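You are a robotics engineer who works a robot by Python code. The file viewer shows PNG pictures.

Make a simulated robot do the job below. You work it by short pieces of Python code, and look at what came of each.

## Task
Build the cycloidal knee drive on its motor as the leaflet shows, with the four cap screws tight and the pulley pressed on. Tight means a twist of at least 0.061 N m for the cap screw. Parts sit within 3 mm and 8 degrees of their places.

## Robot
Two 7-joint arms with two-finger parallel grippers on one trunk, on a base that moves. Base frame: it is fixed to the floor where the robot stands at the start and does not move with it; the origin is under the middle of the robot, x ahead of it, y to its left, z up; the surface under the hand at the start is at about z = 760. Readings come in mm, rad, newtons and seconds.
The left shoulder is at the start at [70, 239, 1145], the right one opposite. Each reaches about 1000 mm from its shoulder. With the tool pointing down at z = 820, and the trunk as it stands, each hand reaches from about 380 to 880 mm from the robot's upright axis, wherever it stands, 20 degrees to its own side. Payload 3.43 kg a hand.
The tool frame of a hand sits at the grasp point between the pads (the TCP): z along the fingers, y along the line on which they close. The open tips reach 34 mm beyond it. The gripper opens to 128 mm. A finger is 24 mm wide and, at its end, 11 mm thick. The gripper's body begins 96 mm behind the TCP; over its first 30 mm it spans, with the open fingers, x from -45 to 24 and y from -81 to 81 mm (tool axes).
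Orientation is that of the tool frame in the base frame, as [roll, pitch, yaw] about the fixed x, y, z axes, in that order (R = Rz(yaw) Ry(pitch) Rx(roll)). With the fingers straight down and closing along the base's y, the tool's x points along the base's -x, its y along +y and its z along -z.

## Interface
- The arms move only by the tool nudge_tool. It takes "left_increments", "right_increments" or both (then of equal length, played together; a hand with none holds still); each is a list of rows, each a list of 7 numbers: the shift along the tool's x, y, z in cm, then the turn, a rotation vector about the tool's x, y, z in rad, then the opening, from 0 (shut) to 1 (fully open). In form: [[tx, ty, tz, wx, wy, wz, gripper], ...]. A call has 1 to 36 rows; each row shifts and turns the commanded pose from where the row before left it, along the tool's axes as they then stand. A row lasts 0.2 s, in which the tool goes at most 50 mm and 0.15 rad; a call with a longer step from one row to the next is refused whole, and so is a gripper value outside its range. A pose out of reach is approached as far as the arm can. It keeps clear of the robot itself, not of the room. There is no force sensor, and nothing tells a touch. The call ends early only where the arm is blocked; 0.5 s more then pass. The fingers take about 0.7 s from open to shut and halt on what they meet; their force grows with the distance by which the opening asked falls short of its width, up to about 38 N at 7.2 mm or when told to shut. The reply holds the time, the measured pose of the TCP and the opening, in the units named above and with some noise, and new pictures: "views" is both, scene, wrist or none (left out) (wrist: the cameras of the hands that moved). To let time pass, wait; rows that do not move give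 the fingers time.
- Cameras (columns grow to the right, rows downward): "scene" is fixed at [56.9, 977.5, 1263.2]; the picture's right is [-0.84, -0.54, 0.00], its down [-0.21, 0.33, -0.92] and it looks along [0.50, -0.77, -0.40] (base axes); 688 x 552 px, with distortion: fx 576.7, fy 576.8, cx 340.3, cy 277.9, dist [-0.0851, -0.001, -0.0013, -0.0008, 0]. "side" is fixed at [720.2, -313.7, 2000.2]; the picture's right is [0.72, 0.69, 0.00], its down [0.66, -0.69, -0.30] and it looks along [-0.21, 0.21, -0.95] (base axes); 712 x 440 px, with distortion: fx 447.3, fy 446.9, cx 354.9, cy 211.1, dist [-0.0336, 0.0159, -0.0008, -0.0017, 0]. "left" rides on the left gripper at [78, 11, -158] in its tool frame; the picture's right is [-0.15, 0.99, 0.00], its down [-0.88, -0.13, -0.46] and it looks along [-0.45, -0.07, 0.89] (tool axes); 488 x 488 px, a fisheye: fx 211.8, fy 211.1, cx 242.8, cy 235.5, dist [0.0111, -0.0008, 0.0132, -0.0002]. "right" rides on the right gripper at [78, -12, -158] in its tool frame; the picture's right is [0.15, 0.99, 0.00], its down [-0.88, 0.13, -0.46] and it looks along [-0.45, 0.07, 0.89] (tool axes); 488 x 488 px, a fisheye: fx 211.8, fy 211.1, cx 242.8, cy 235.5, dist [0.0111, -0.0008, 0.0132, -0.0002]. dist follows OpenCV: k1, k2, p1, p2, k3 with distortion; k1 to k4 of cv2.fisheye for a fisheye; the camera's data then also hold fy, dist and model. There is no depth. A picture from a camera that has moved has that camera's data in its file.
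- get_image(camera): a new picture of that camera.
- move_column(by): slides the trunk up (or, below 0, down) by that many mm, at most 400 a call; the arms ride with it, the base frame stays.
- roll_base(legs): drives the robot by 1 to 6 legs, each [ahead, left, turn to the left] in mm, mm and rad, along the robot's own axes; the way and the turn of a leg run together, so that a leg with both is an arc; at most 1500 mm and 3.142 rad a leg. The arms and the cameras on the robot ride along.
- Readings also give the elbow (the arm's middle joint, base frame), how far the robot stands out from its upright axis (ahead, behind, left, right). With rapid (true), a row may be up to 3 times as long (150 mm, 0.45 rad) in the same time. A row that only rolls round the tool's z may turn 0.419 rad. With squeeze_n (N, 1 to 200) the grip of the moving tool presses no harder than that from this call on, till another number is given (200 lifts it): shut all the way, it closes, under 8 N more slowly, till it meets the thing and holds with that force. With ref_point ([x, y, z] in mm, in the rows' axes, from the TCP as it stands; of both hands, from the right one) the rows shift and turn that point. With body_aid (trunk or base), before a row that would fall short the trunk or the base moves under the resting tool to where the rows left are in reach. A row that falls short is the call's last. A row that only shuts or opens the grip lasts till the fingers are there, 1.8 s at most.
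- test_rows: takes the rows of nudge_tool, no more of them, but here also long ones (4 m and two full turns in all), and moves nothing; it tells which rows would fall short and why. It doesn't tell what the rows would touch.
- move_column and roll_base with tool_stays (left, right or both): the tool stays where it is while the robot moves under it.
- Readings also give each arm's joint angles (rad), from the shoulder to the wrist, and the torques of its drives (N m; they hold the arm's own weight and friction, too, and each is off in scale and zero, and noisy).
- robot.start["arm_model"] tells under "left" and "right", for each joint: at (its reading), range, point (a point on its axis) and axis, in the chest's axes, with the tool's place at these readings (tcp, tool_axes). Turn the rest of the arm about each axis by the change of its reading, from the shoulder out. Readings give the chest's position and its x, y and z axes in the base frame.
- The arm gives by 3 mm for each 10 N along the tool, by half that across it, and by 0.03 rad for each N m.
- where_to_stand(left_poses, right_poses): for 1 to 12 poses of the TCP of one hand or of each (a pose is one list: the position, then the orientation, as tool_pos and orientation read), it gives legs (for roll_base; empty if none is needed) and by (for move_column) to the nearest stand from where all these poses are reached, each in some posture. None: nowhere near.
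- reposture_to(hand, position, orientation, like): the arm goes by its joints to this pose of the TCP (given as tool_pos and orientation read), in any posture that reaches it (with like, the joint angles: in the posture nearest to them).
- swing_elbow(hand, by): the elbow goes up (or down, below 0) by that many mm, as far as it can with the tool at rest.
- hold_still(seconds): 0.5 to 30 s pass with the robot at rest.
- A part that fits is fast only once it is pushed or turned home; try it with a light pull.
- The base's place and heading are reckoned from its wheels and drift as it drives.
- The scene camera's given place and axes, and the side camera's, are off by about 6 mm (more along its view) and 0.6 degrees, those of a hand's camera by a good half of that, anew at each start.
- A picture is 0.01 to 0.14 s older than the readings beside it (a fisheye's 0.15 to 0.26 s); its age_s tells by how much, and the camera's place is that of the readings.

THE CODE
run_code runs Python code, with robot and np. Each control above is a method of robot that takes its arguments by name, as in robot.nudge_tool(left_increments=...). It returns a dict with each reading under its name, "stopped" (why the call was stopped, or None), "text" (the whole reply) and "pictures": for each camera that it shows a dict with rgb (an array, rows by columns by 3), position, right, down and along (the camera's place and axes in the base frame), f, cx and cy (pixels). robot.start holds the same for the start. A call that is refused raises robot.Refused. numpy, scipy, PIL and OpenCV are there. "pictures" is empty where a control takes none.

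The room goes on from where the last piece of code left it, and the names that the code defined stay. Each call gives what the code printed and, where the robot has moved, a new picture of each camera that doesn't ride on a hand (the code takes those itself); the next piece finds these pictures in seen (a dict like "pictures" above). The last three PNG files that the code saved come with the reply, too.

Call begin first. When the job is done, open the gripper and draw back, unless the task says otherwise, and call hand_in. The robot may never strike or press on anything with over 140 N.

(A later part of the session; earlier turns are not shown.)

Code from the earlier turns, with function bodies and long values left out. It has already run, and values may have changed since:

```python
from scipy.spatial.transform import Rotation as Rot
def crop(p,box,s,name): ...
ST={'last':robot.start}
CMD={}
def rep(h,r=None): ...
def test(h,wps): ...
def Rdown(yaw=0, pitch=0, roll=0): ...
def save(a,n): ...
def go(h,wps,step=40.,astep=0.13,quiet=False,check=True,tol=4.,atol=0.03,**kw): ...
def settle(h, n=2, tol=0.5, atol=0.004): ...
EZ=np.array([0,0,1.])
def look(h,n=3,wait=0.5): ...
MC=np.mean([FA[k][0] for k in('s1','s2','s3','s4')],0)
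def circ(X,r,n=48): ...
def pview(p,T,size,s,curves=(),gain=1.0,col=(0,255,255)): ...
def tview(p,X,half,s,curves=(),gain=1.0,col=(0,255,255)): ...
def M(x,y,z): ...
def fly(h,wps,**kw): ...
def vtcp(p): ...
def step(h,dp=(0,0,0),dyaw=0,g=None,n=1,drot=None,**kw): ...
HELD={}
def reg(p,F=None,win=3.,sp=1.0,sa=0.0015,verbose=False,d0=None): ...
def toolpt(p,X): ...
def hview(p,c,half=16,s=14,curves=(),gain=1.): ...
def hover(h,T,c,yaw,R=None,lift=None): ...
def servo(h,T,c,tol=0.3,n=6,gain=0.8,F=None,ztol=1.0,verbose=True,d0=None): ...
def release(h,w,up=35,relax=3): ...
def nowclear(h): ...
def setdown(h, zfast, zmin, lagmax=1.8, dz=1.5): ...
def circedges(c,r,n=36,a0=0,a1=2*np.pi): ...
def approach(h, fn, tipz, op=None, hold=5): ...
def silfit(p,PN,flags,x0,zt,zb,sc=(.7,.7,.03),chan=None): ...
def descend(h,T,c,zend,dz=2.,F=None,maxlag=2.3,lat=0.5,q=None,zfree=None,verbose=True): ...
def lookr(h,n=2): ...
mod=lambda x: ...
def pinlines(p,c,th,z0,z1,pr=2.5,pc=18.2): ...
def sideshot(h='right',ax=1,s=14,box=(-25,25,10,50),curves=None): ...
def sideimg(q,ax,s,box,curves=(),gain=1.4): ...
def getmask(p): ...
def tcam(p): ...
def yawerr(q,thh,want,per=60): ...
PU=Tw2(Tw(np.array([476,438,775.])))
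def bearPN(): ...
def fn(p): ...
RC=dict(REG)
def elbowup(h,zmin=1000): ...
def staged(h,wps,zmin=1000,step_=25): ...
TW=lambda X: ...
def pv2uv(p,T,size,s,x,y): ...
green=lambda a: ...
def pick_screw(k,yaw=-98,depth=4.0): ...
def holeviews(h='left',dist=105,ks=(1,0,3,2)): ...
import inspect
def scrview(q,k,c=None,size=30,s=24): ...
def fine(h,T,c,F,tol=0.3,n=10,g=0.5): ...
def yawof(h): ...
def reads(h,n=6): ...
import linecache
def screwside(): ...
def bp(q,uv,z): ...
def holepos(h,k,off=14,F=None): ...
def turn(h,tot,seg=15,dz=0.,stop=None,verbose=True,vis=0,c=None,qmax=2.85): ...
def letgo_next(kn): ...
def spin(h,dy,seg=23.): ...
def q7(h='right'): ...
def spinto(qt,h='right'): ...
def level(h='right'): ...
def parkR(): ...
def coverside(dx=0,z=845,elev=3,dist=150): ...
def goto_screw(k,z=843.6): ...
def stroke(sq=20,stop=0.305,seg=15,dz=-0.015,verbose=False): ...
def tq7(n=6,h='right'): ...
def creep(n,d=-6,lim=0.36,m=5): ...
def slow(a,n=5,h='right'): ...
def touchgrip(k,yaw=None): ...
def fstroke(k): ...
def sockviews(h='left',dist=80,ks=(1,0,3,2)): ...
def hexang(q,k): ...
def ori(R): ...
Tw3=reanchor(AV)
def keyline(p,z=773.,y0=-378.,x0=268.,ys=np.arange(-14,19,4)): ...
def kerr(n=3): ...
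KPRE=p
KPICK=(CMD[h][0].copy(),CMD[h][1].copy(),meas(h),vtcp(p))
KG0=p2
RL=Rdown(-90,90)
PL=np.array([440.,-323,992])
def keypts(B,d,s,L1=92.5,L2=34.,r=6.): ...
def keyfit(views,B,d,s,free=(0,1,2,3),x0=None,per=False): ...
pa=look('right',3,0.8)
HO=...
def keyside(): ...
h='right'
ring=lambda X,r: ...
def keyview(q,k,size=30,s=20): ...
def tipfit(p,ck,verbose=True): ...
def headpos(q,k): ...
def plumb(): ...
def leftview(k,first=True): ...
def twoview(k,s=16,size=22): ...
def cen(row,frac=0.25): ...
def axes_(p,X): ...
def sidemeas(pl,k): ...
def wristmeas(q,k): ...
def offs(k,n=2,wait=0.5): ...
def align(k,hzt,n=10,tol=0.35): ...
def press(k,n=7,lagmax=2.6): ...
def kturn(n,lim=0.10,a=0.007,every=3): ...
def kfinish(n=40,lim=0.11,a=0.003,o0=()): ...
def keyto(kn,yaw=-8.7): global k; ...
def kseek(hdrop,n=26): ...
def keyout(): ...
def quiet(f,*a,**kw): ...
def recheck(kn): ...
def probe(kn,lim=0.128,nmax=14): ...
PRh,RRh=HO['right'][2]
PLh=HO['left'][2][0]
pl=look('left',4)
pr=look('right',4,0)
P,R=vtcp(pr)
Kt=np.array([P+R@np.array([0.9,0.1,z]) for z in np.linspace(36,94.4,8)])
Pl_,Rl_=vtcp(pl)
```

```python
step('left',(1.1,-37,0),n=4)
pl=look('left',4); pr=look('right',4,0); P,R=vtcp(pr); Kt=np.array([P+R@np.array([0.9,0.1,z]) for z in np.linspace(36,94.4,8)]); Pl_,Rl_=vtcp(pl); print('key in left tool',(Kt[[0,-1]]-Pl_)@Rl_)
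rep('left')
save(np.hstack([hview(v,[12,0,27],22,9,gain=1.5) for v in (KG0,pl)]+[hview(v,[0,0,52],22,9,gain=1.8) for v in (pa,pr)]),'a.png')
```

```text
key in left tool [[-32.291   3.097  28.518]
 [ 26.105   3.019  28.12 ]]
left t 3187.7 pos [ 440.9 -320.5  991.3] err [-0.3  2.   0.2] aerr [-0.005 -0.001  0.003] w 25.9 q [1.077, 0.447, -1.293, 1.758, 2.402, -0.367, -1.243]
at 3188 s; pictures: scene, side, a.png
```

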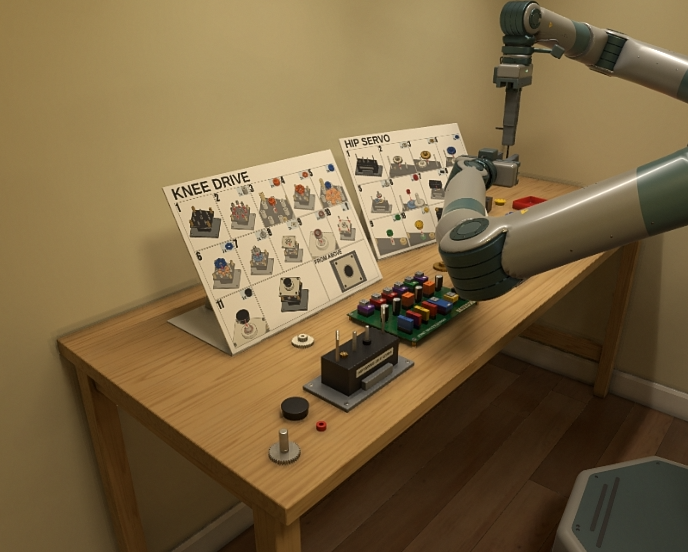

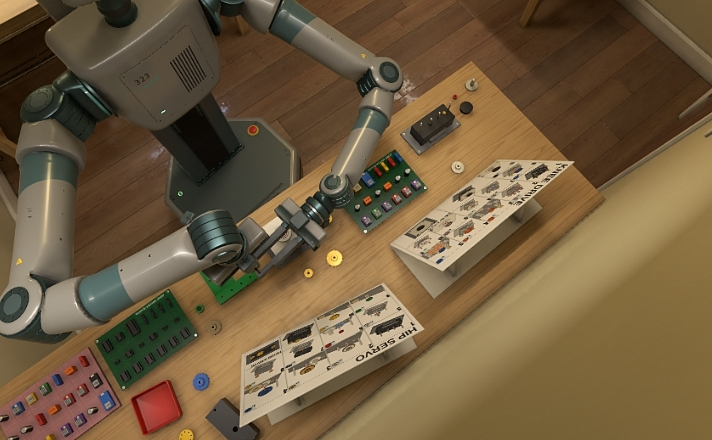

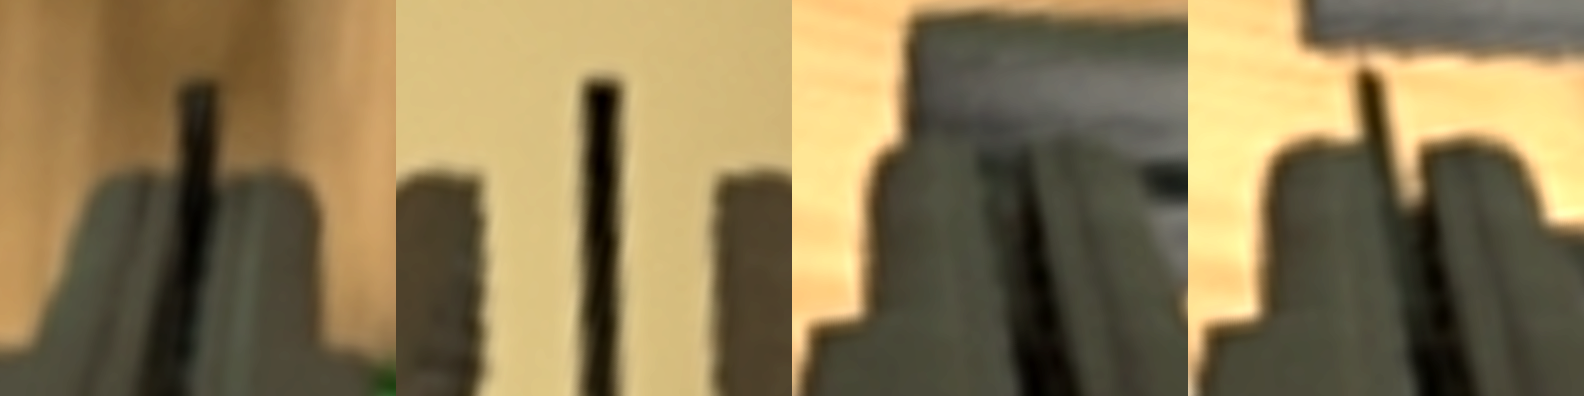

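```python
step('left',g=0.07); step('left',g=0.0,squeeze_n=200); pl=look('left',3,0.8); print('w',pl['w'],ST['last']['right_grip_width'])
assert 2.8<pl['w']<4.5
step('right',g=0.08); step('right',g=0.25); step('right'); HELD['right']=[]
pr0=look('right',3)
step('right',(0,0,60),n=5)
pl2=look('left',3); pr=look('right',3,0); print(pl2['w'])
save(np.hstack([np.array(crop(v,(190,160,310,310),4,'a.png')) for v in (KG0,pl2,pr0,pr)]),'a.png')
```

```text
w 3.2 3.6
3.2
at 3194 s; pictures: scene, side, a.png
```

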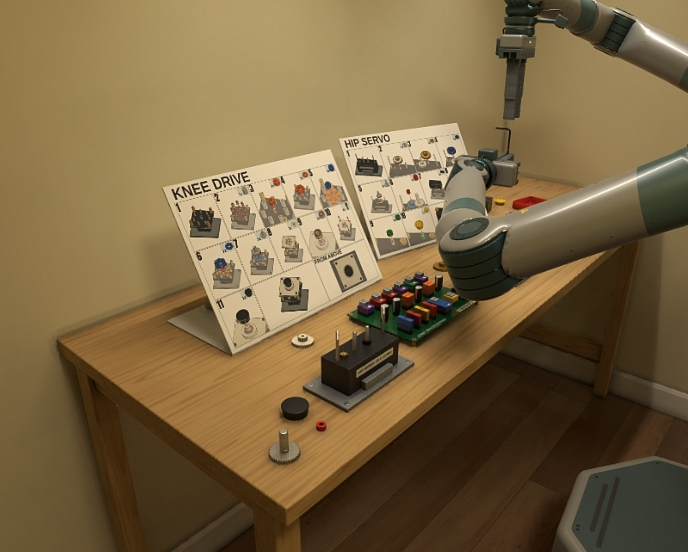

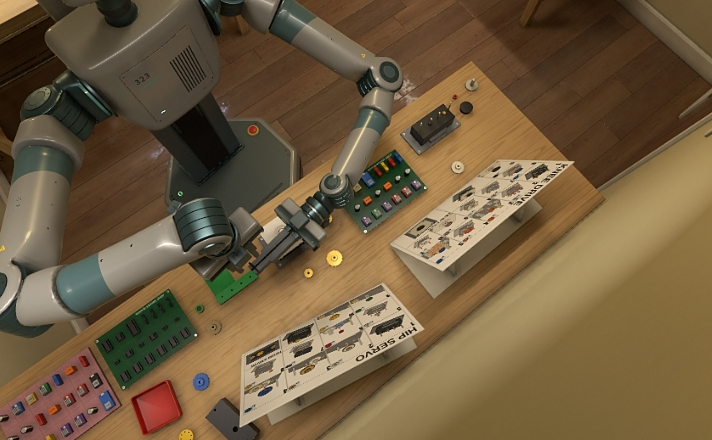

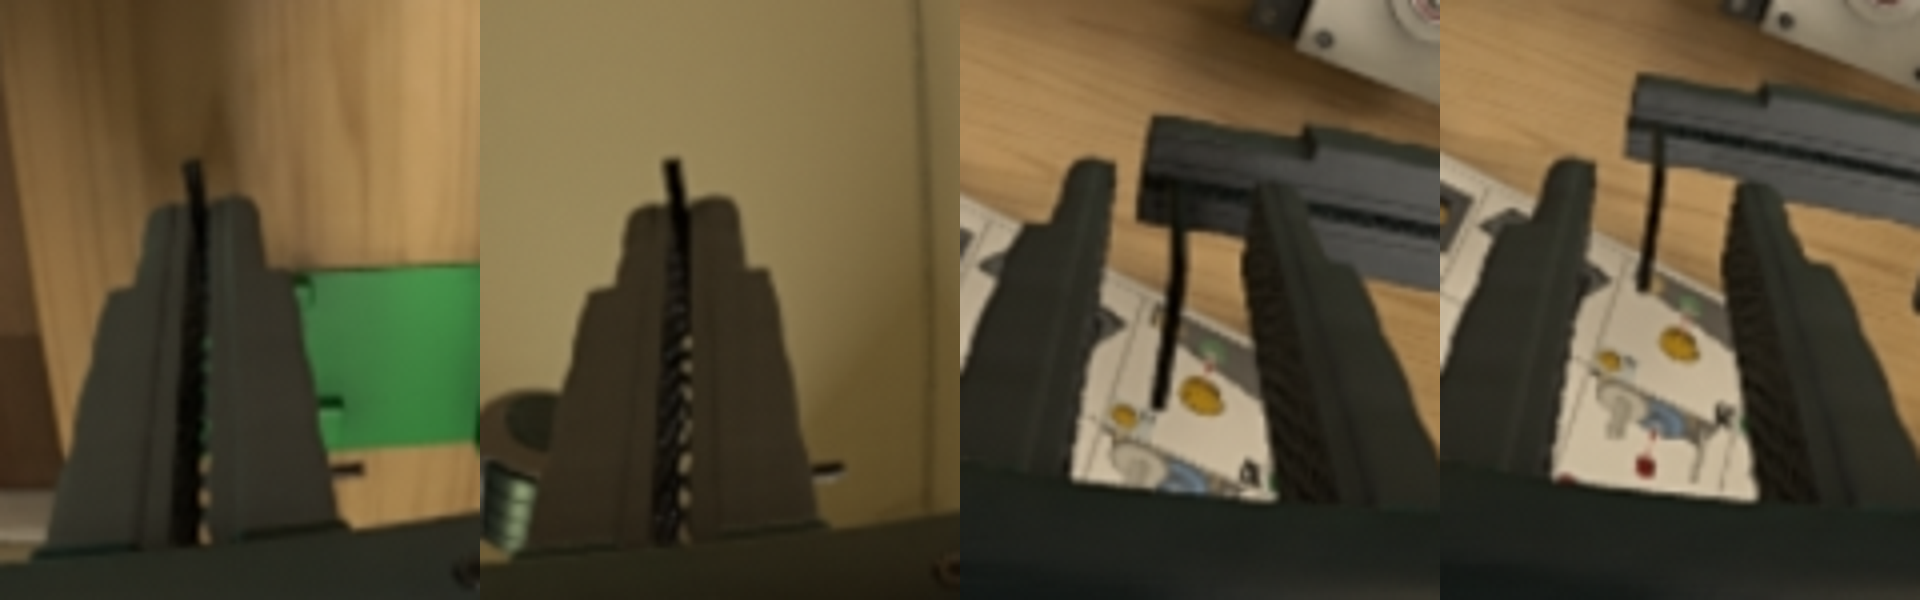

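```python
fly('right',[((450,-480,1120),Rdown(-30)),((450,-600,1020),Rdown(-60))])
h='left'
Pk,Rk=KPICK[3]; print(Pk,KPICK[0],KPICK[2][0])
DK=np.array([5,-4,0.])
staged(h,[(PL+[0,0,10],Rdown(-90,70)),(PL+[0,0,20],Rdown(-90,45)),((400,-350,970),Rdown(-90,15)),((330,-378,900),KPICK[1])],zmin=1010,step_=20)
fly(h,[(KPICK[0]+DK+[0,0,40],None)],step=20); go(h,[(KPICK[0]+DK+[0,0,12],None)],step=10,quiet=True,tol=6)
p=look(h,3); P,R=vtcp(p); print(P-Pk,Rot.from_matrix(R@Rk.T).as_rotvec(),p['w'])
save(np.hstack([tview(v,[285,-410,773],65,5,gain=1.8) for v in (KPRE,p)]),'a.png')
```

```text
[ 266.724 -378.722  799.891] [ 264.879 -378.02   797.246] [ 265.6 -379.5  797.8]
[ 5.111 -1.533 11.684] [ 0.005 -0.002  0.003] 3.2
at 3210 s; pictures: scene, side, a.png
```

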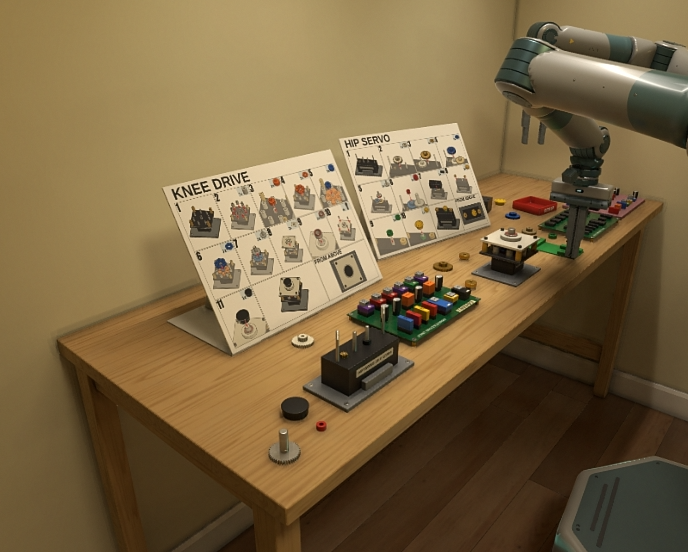

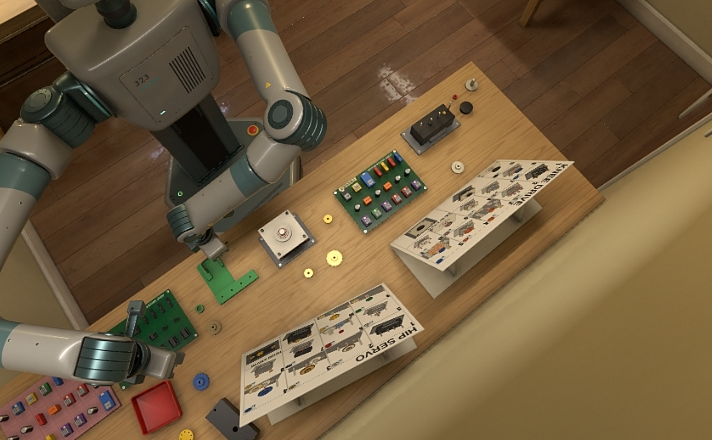

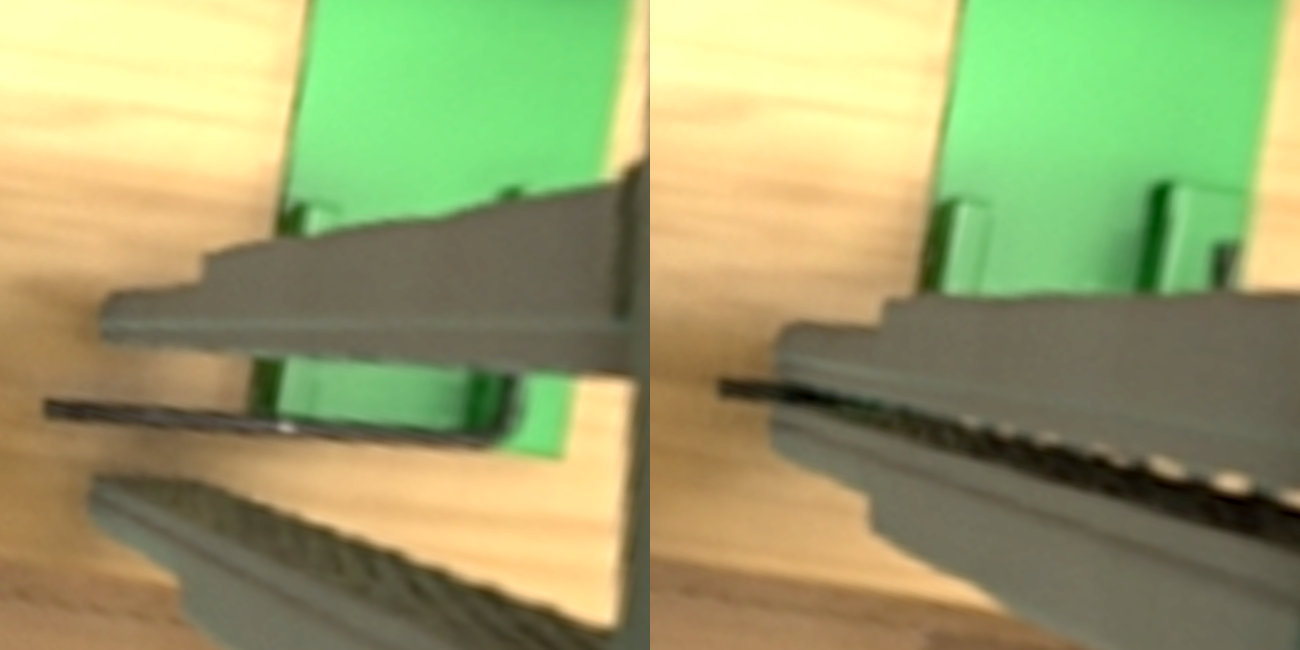

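```python
step(h,(0,-2,-8),n=4)
for i in range(5):
    p=look(h,2); P,R=vtcp(p); e=Pk+DK+[0,0,0.1]-P; print(e.round(1),p['w'])
    if abs(e[2])<0.6 and np.abs(e[:2]).max()<2: break
    if i<4: step(h,e*[.5,.5,.7],n=2)
pb=p
step(h,g=0.06); step(h,g=0.1); step(h,g=0.2); step(h); p=look(h,3)
save(np.hstack([tview(v,[285,-410,773],65,5,gain=1.8) for v in (pb,p)]),'a.png')
```

```text
[ 0.4  0.2 -3. ] 3.2
[ 0.   0.4 -1.7] 3.2
[ 1.6  0.2 -0.5] 3.2
at 3217 s; pictures: scene, side, a.png
```

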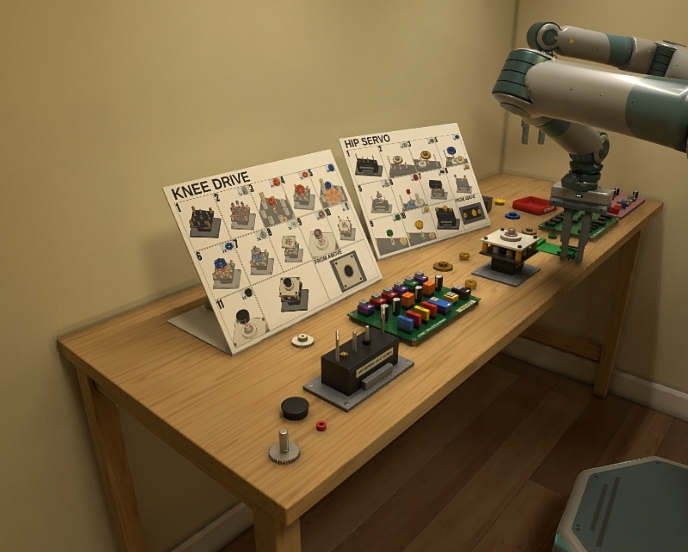

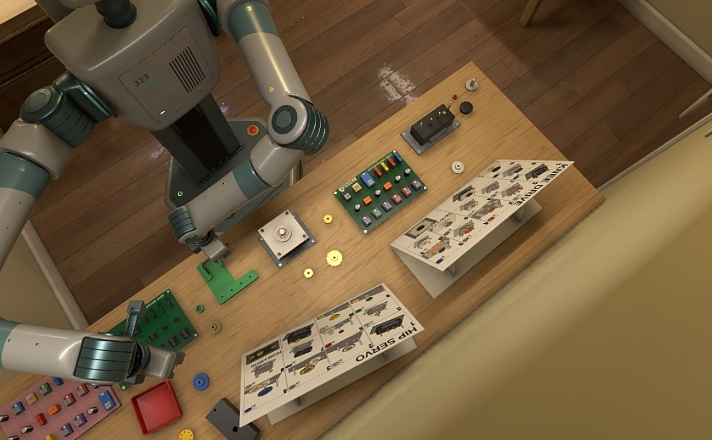

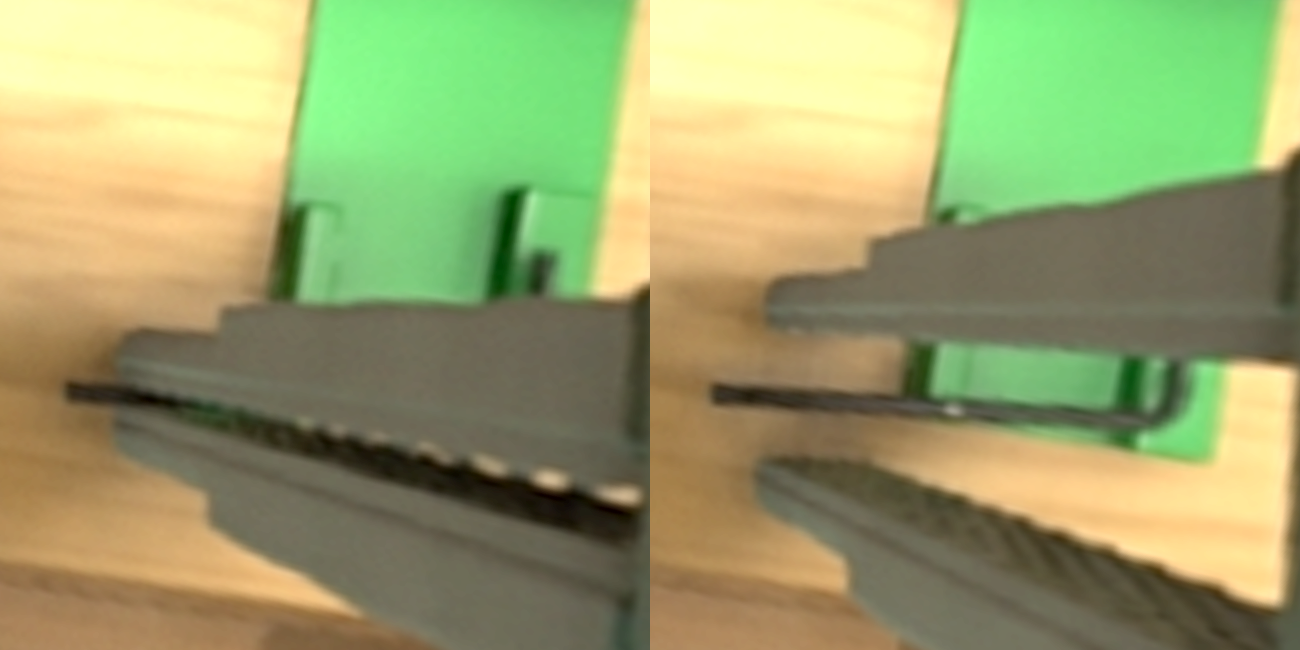

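```python
step(h,(0,0,60),n=6); p=look(h,3); save(tview(p,[285,-410,773],65,5,gain=1.8),'a.png')
staged(h,[((330,-378,930),None),((400,-100,980),Rdown(-85),0.6),((420,150,980),Rdown(-70))])
print(PU); PU3=Tw3(PU)
test(h,[((PU3[0],PU3[1],930),Rdown(-70),0.45),((PU3[0],PU3[1],799),None)])
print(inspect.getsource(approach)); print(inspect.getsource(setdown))
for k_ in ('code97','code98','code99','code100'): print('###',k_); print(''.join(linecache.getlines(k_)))
```

```text
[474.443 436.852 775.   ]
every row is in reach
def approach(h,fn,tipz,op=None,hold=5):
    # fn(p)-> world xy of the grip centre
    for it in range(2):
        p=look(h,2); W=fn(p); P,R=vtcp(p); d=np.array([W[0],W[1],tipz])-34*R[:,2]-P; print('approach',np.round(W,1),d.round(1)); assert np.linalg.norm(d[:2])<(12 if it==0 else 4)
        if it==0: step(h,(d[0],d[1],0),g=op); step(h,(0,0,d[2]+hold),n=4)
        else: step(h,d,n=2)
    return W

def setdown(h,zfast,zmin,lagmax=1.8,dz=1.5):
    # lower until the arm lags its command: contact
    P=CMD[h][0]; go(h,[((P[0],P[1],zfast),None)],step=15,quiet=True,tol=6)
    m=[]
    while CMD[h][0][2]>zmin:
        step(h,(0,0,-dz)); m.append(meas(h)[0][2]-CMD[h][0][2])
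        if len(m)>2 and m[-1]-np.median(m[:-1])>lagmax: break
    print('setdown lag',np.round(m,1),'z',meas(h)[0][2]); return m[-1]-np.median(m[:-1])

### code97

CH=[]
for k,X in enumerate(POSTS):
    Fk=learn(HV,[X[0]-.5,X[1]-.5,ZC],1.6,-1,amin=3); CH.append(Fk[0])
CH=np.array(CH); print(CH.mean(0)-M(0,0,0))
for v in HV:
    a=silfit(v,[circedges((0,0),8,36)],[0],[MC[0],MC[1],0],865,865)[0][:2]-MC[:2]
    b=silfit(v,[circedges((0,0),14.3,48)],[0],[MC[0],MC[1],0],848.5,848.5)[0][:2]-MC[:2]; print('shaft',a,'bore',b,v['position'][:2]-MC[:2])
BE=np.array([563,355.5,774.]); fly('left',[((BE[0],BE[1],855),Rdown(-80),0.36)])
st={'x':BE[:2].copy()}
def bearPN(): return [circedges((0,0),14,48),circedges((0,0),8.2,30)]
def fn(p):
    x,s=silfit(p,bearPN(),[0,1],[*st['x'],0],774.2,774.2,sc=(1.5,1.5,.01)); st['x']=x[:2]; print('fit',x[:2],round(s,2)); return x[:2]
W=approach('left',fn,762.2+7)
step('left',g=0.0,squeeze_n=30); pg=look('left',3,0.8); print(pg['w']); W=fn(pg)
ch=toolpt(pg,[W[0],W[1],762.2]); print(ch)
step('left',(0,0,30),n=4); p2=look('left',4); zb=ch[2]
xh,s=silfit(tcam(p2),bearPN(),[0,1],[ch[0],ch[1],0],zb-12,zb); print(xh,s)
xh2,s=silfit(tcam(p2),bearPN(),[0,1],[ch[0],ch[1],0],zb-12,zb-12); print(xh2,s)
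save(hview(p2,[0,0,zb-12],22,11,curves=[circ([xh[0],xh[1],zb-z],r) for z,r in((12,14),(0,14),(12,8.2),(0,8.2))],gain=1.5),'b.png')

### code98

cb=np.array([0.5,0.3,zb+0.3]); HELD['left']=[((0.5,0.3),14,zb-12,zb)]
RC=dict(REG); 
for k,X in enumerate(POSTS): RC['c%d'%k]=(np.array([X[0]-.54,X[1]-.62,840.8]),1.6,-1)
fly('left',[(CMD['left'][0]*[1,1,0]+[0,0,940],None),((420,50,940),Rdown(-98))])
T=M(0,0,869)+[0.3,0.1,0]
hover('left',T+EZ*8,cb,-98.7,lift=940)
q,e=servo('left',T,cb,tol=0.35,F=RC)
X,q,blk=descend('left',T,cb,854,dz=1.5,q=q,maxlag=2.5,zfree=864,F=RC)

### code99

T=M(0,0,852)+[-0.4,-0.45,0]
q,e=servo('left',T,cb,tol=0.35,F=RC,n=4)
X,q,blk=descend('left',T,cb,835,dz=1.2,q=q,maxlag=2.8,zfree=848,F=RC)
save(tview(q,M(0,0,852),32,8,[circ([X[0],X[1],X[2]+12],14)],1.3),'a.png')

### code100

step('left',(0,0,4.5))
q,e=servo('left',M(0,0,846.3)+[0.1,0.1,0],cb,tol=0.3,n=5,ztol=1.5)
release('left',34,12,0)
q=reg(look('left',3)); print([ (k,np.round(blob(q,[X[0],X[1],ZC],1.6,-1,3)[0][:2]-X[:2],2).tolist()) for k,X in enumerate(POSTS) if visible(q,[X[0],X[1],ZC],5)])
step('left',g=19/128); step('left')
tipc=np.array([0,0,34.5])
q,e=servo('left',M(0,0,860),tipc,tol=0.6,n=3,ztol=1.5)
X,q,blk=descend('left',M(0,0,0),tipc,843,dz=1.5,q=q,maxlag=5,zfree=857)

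at 3228 s; pictures: scene, side, a.png
```

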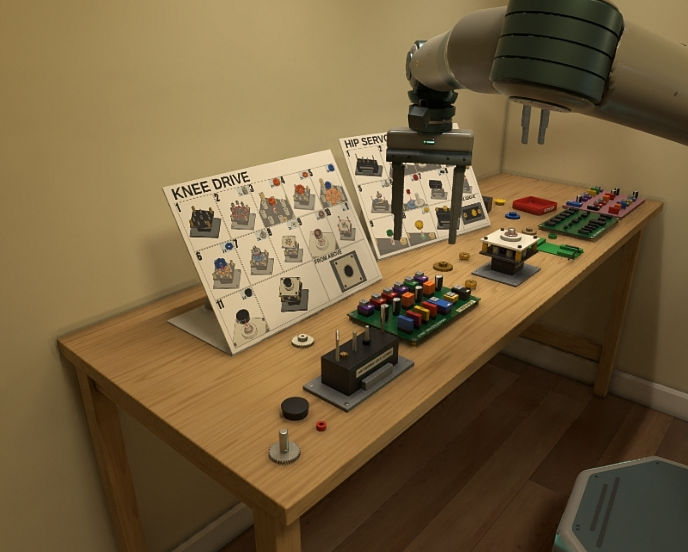

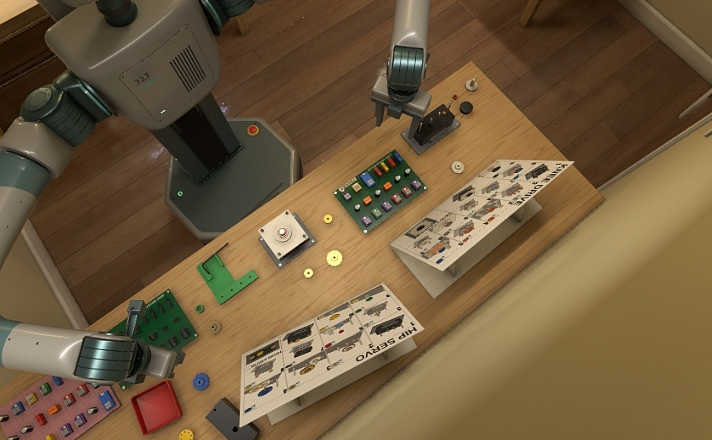

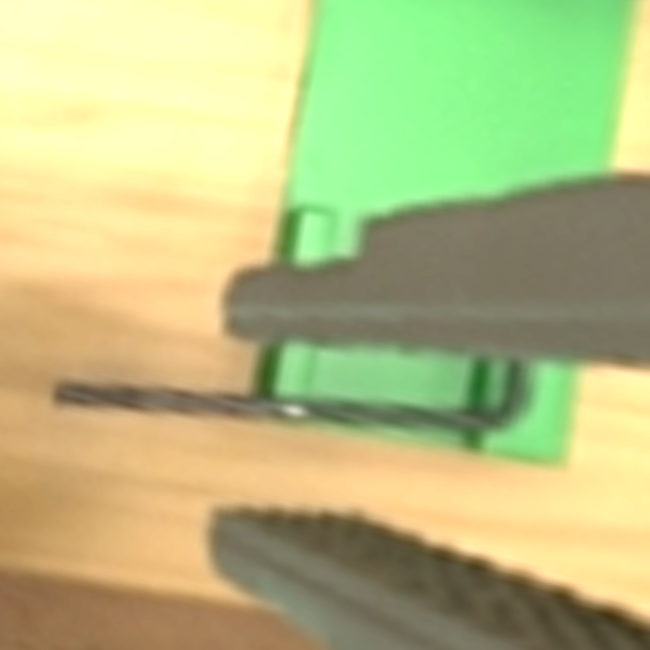

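```python
staged(h,[((PU3[0],350,960),Rdown(-60),0.44),((PU3[0],PU3[1],930),None)])
fly(h,[((PU3[0],PU3[1],862),None)],step=20); print(nowclear(h))
p=look(h,4)
def pullPN(): return [circedges((0,0),19.5,60)]
x,s=silfit(p,pullPN(),[0],[PU3[0],PU3[1],0],778.2,777,sc=(1.5,1.5,.01)); print(x,s)
R=CMD[h][1]; fc=[]
for sg in (1,-1):
    fc.append(np.array([[x[0],x[1],770]+R[:,0]*a+R[:,1]*sg*b for a,b in ((-12,28),(12,28),(12,45),(-12,45),(-12,28))]))
save(tview(p,[x[0],x[1],770],80,5,[circ([x[0],x[1],778.2],19.5)]+fc,1.6),'a.png')
```

```text
{'wall': (409, 437), 'knee': (177, 293), 'hip': (584, 627)}
[474.861 437.841  -0.041] 1.277078916931462
at 3236 s; pictures: scene, side, a.png
```

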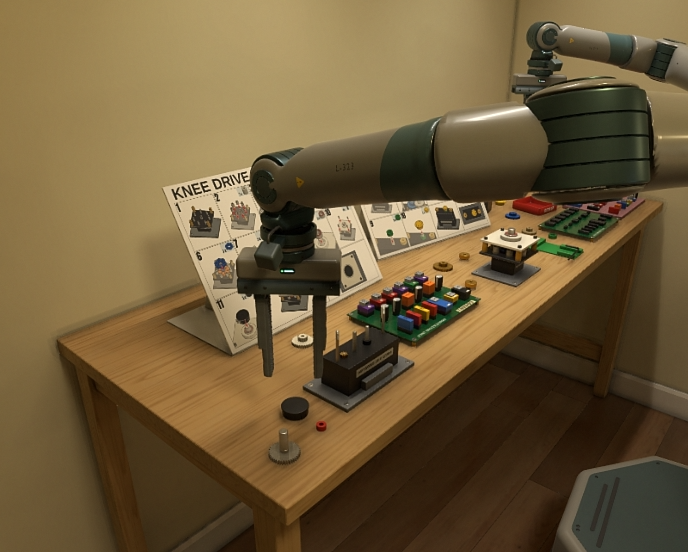

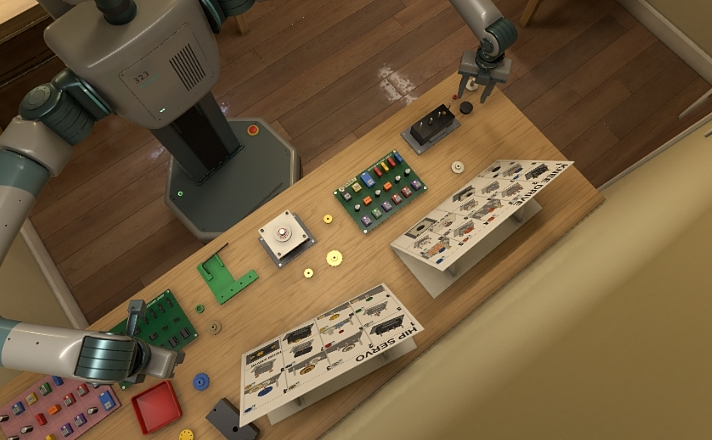

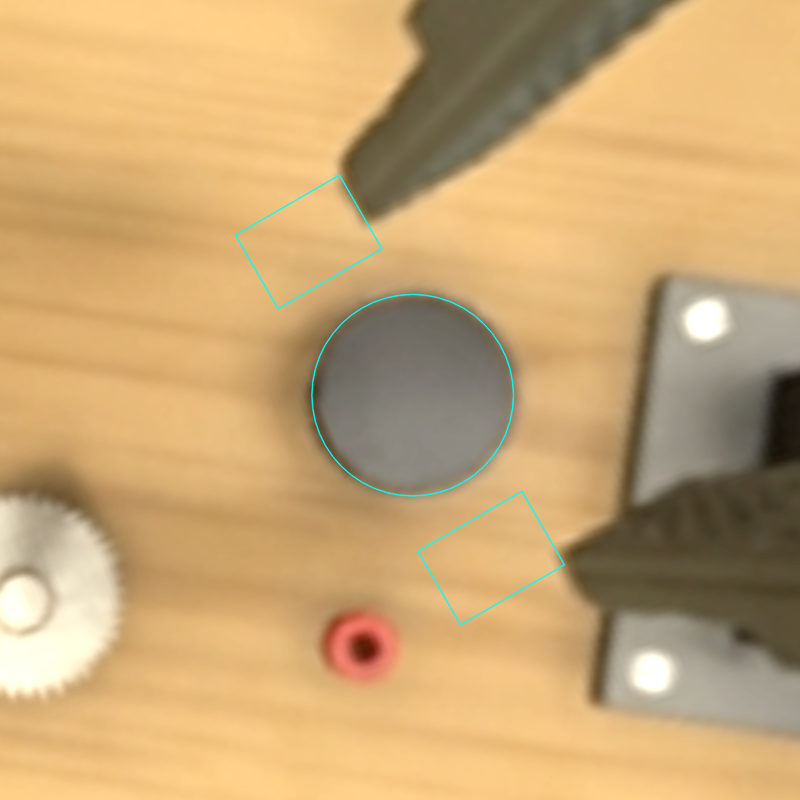

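```python
st={'x':x[:2].copy()}
def fn(p):
    x,s=silfit(p,pullPN(),[0],[*st['x'],0],778.2,777,sc=(1.5,1.5,.01)); st['x']=x[:2]; print('fit',x[:2],round(s,2)); return x[:2]
W=approach('left',fn,762.2+6.5,op=0.41)
p=look(h,2); W=fn(p); print('in tool',toolpt(p,[W[0],W[1],778.2]))
step('left',g=0.0,squeeze_n=30); pg=look('left',3,1.0); print('w',pg['w']); W=fn(pg)
ch=toolpt(pg,[W[0],W[1],762.2]); print(ch)
step('left',(0,0,30),n=5); p2=look('left',4); zb=ch[2]; print(p2['w'])
xh,s=silfit(tcam(p2),pullPN(),[0],[ch[0],ch[1],0],zb-16,zb-15); print(xh,s)
save(np.hstack([hview(v,[0,0,zb-16],30,9,curves=[circ([xh[0],xh[1],zb-16],19.5)],gain=1.8) for v in (pg,p2)]),'b.png')
```

```text
fit [474.815 437.742] 1.27
approach [474.8 437.7] [ -0.6   1.9 -61.4]
fit [475.131 437.856] 1.37
approach [475.1 437.9] [-0.5 -0.5 -2.5]
fit [475.107 437.661] 1.39
in tool [-0.277  0.392 26.679]
w 38.2
fit [475.601 436.276] 1.5
[-0.07  -0.231 42.226]
38.2
[ 1.382  1.068 -0.241] 1.627485786356155
at 3244 s; pictures: scene, side, b.png
```

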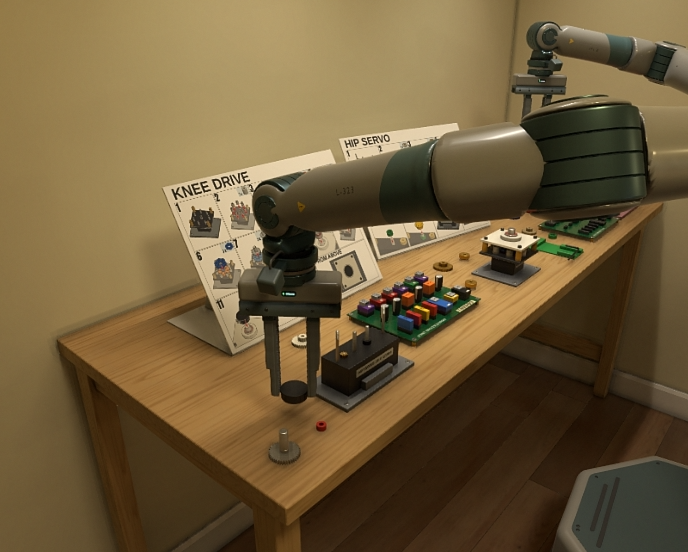

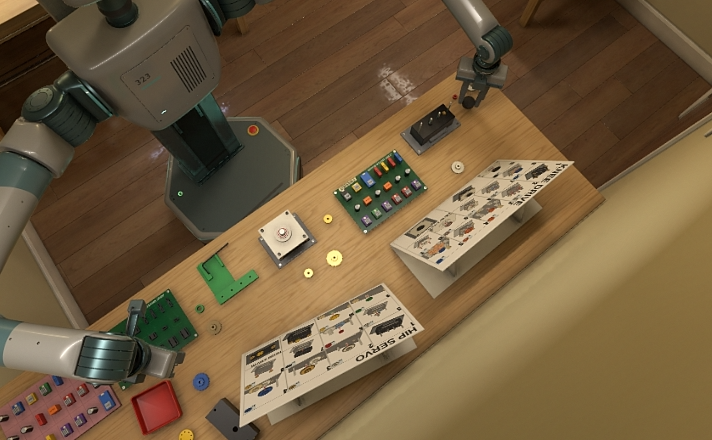

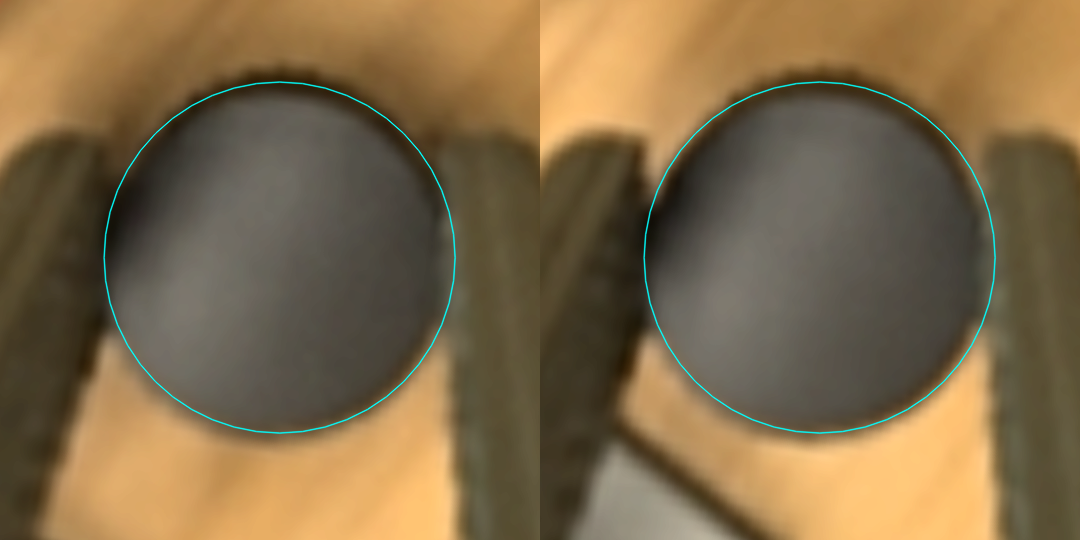

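```python
cp=np.array([-0.1,0.2,42.2]); HELD['left']=[((0,0),20,26,42.5)]
fly(h,[(CMD[h][0]*[1,1,0]+[0,0,960],None)],step=25); staged(h,[((430,100,960),Rdown(-80)),((385,-200,950),Rdown(-98.7))])
SH=[]
for y in (-98.7,-8.7):
    R=Rdown(y); P=M(0,0,935)-R[:,0]*45
    fly(h,[(P,R)],step=25); p=look(h,4); q=reg(p,RC,verbose=True)
    a=silfit(q,[circedges((0,0),8,36)],[0],[MC[0],MC[1],0],865.5,865.5)[0][:2]-MC[:2]
    b=silfit(q,[circedges((0,0),14,48)],[0],[MC[0],MC[1],0],853,853)[0][:2]-MC[:2]
    c=silfit(q,[circedges((0,0),23,60)],[0],[MC[0],MC[1],0],850,842.2)[0][:2]-MC[:2]
    print('shaft',a,'bearing',b,'boss',c,'cam',(q['position']-M(0,0,0))[:2].round()); SH.append(q)
save(np.hstack([tview(q,M(0,0,865.5),28,10,[circ(M(0,0,865.5),8),circ(M(0,0,853),14)],1.2) for q in SH]),'a.png')
```

```text
reg [ 0.423  0.444 -0.045] [ 0.439 -0.202 -2.239] rms 0.1 ['g1', 'g2', 'b1', 'g3', 'b2']
shaft [ 0.722 -0.363] bearing [-0.753  0.269] boss [-0.33  -1.356] cam [20. 35.]
reg [ 0.485 -0.84  -0.255] [-0.24   0.194 -0.124] rms 0.11 ['g1', 'b1', 'b2', 'g4']
shaft [ 1.047 -1.783] bearing [ 0.704 -0.701] boss [-0.597 -0.532] cam [-33.  20.]
at 3262 s; pictures: scene, side, a.png
```

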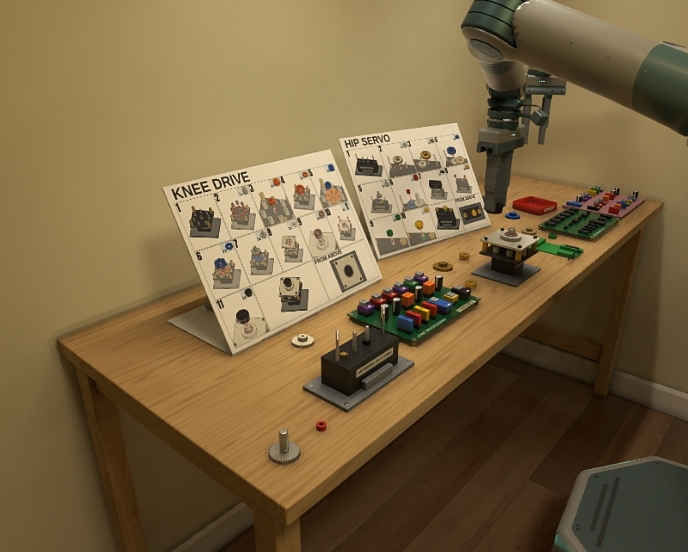

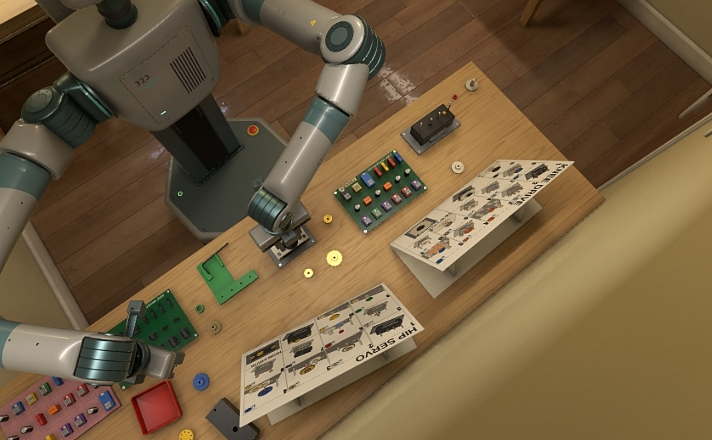

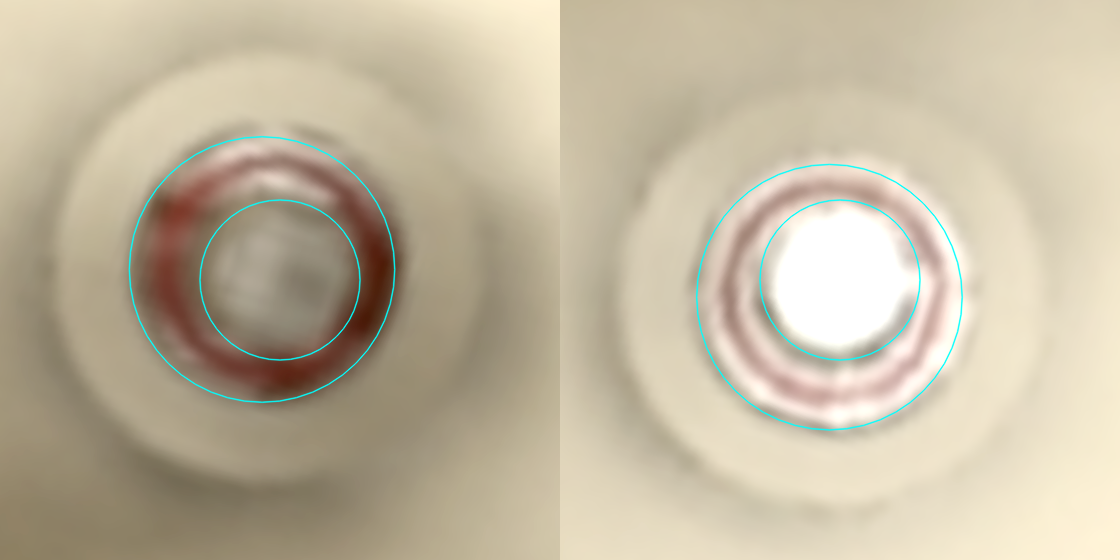

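```python
T=M(0,0,869)+[0.2,-0.4,0]
hover('left',T+EZ*8,cp,-98.7,lift=940)
q,e=servo('left',T,cp,tol=0.6,n=3,F=RC)
print('tilt',vtcp(q)[1][:2,2])
q,e=fine('left',T-EZ*1,cp,RC,tol=0.3,n=8)
X,q,blk=descend('left',T,cp,848,dz=1.2,q=q,maxlag=2.6,zfree=865,F=RC,lat=0.4)
print(X,blk,ST['last']['left_grip_width'])
p3=look(h,3); save(np.hstack([hview(v,[0,0,zb-16],30,9,curves=[circ([-0.1,0.2,zb-16],19.5)],gain=1.5) for v in (p2,p3)]),'b.png')
```

```text
servo e [ -1.55  -0.91 -10.57] d [ 0.8  0.7 -0.2] nf 6 rms 0.18 tilt [ 6. -0.]
 servo e [-0.23  0.67  0.2 ] d [0.5 0.1 1.1] nf 6 rms 0.21 tilt [6. 1.]
 servo e [-0.19 -0.15 -0.83] d [ 1.   0.  -0.6] nf 6 rms 0.22 tilt [ 7. -0.]
tilt [ 0.007 -0.   ]
  e [-0.31 -0.16 -1.73] 6
  e [0.16 0.55 0.35] 6
  e [-0.47  0.61 -0.77] 6
  e [ 0.64  0.48 -0.58] 6
  e [ 0.22 -0.32  0.3 ] 6
  e [-0.41 -0.3   0.13] 6
  e [-0.23 -0.27  0.1 ] 6
  e [ 0.16  0.39 -0.12] 6
 z 868.1 lag 1.2 2.2 e [0.1 0.4] nf 6 tq [-1.1  1.  -0.1  0.7  0.   0.   0. ]
 z 867.2 lag 1.5 1.2 e [ 0.  -0.3] nf 6 tq [-1.2 -0.2  0.2  0.8 -0.1  0.  -0.1]
 z 866.0 lag 1.4 2.2 e [-0.4 -0.2] nf 6 tq [-1.2  0.2 -0.2  0.9 -0.   0.2 -0. ]
 z 865.2 lag 1.9 3.3 e [ 0.2 -0.5] nf 6 tq [-1.1 -0.5 -0.2 -0.6  0.   0.2  0. ]
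 z 863.9 lag 1.8 1.7 e [-0.4 -0.4] nf 6 tq [-1.  -0.7  0.1  0.6 -0.1  0.2  0.1]
 z 862.5 lag 1.6 2.0 e [-0.2  0.2] nf 6 tq [-0.8 -0.9 -0.   0.4  0.1  0.2  0. ]
 z 861.0 lag 1.3 2.1 e [-0.3 -0.2] nf 6 tq [-0.1  0.6  0.2  1.1  0.1  0.1  0. ]
 z 860.3 lag 1.8 1.5 e [ 0.3 -0.2] nf 6 tq [-0.7 -0.6 -1.   0.4  0.   0.1  0. ]
 z 859.1 lag 1.8 1.7 e [-0.1 -0. ] nf 6 tq [-1.8 -1.2  0.3  1.   0.   0.1 -0.1]
 z 858.2 lag 2.1 2.6 e [0.3 0.2] nf 6 tq [-0.9 -1.1  0.7  1.4 -0.   0.4 -0. ]
 z 857.1 lag 2.2 0.4 e [0.2 0.1] nf 6 tq [-0.7 -0.7 -0.3  0.1  0.  -0.  -0.1]
 z 855.5 lag 1.8 1.5 e [ 0.2 -0. ] nf 6 tq [-1.6 -0.4 -1.1  0.6  0.1  0.  -0. ]
 z 856.0 lag 3.5 2.8 e [0.2 0.1] nf 6 tq [-2.9  0.8 -1.2  0.6 -0.   0.3 -0.1]
[ 383.315 -236.264  856.003] True 38.2
at 3283 s; pictures: scene, side, b.png
```

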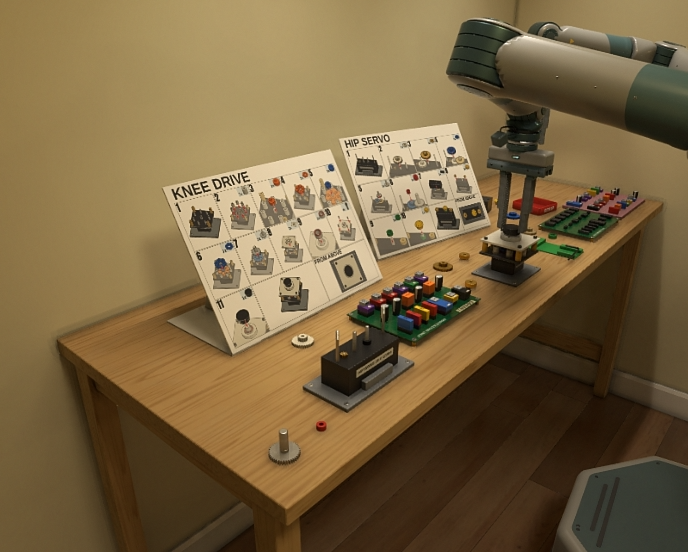

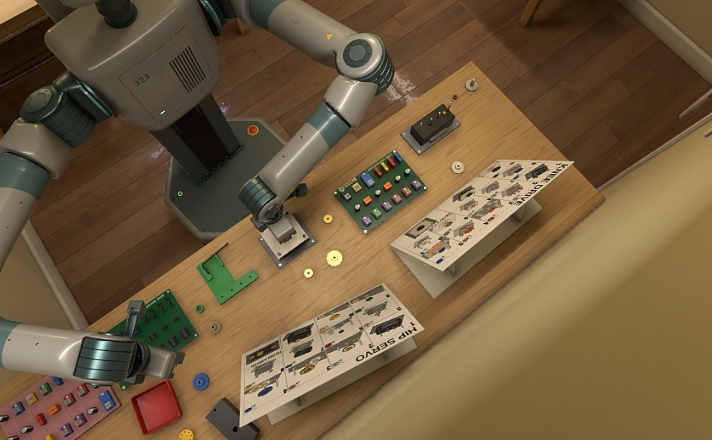

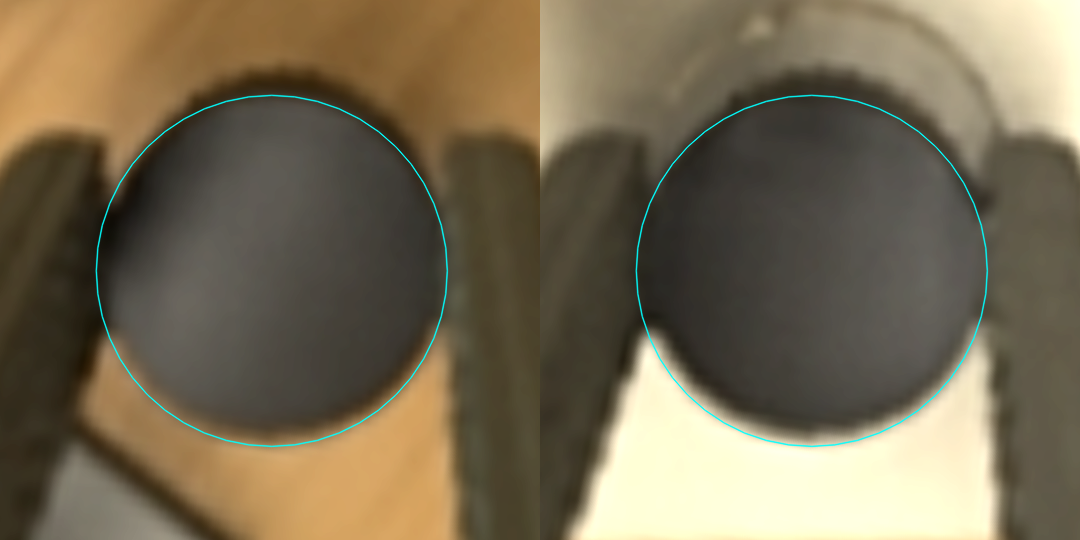

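```python
release('left',54,22,2.0)
pA=look(h,3); qA=reg(pA,RC)
step('left',g=0.03,squeeze_n=200); step('left')
tipc=np.array([0,0.3,35.2])
Tp=M(0,0,877)+[0.2,-0.4,0]
q,e=servo('left',Tp,tipc,tol=0.6,n=3,ztol=1.5,F=RC)
X,q,blk=descend('left',Tp,tipc,855,dz=1.2,q=q,maxlag=12.5,zfree=874,F=RC)
print(X,blk)
```

```text
servo e [ 1.02 -0.01 -6.64] d [ 1.3 -0.1 -0. ] nf 6 rms 0.2 tilt [ 6. -1.]
 servo e [ 0.74 -0.06  0.23] d [ 0.8  0.1 -0.9] nf 6 rms 0.14 tilt [ 6. -2.]
 servo e [-0.03 -0.    0.19] d [ 0.5  0.7 -1.5] nf 6 rms 0.18 tilt [ 6. -3.]
 z 876.9 lag 1.3 0.5 e [-0.3  0.2] nf 6 tq [ 0.1 -0.1 -0.7 -0.5 -0.1  0.2  0. ]
 z 876.2 lag 1.8 1.1 e [-0.8  0.1] nf 6 tq [-0.3  1.1 -0.1  0.5 -0.1  0.2  0.1]
 z 874.9 lag 1.7 1.1 e [-0.8 -0.4] nf 6 tq [ 0.  -0.5 -0.9 -0.2 -0.2  0.2  0.2]
 z 872.3 lag 0.3 0.5 e [ 0.2 -0.3] nf 6 tq [ 0.2  0.5 -0.9  0.1 -0.1  0.  -0. ]
 z 872.5 lag 1.7 0.5 e [-0.1 -0.1] nf 6 tq [-0.  -0.5 -0.7  0.3 -0.   0.3  0.1]
 z 870.5 lag 0.9 -0.7 e [ 0.4 -0.5] nf 6 tq [ 0.6 -0.6 -0.2 -0.3 -0.2  0.2  0. ]
 z 868.9 lag 0.5 0.0 e [-0.4 -0.2] nf 6 tq [ 0.3 -0.6 -1.3  0.1  0.   0.2  0.1]
 z 869.3 lag 2.1 1.2 e [-0.1 -0.1] nf 6 tq [-1.3 -1.8 -1.3  0.6 -0.1  0.6  0.2]
 z 869.1 lag 3.0 2.7 e [-0.2 -0.1] nf 6 tq [-1.8 -0.4 -1.7  1.2 -0.2  0.4  0.1]
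 z 868.9 lag 4.1 3.9 e [-0.2 -0.1] nf 6 tq [-3.5 -0.8 -2.6  1.9  0.1  0.4  0.2]
 z 868.5 lag 4.9 5.1 e [-0.2  0.2] nf 6 tq [-5.4 -2.  -2.9  2.3  0.2  0.4  0.1]
 z 868.6 lag 6.2 6.2 e [-0.3  0.3] nf 6 tq [-5.4 -3.4 -4.   2.1 -0.1  1.   0.1]
 z 868.7 lag 7.5 7.4 e [-0.4  0.2] nf 6 tq [-5.8 -3.9 -4.1  1.1 -0.2  1.1  0.1]
 z 868.5 lag 8.5 8.6 e [-0.4  0.1] nf 6 tq [-7.2 -4.6 -4.6  1.3 -0.3  1.4  0.1]
 z 868.5 lag 9.7 9.7 e [-0.3  0.1] nf 6 tq [-7.3 -4.8 -5.4  1.5 -0.3  1.5  0.1]
 z 868.7 lag 11.1 10.9 e [-0.3  0.1] nf 6 tq [-7.9 -2.3 -4.9  0.7 -0.4  1.3  0. ]
 z 868.7 lag 12.3 12.1 e [-0.3  0.1] nf 6 tq [-8.  -2.6 -6.1  1.4 -0.7  1.4  0.2]
 z 868.3 lag 13.1 13.2 e [-0.4  0.2] nf 6 tq [-10.3  -4.2  -6.8   0.6  -0.8   1.5   0.1]
[ 383.93  -236.284  868.293] True
at 3298 s; pictures: scene, side
```

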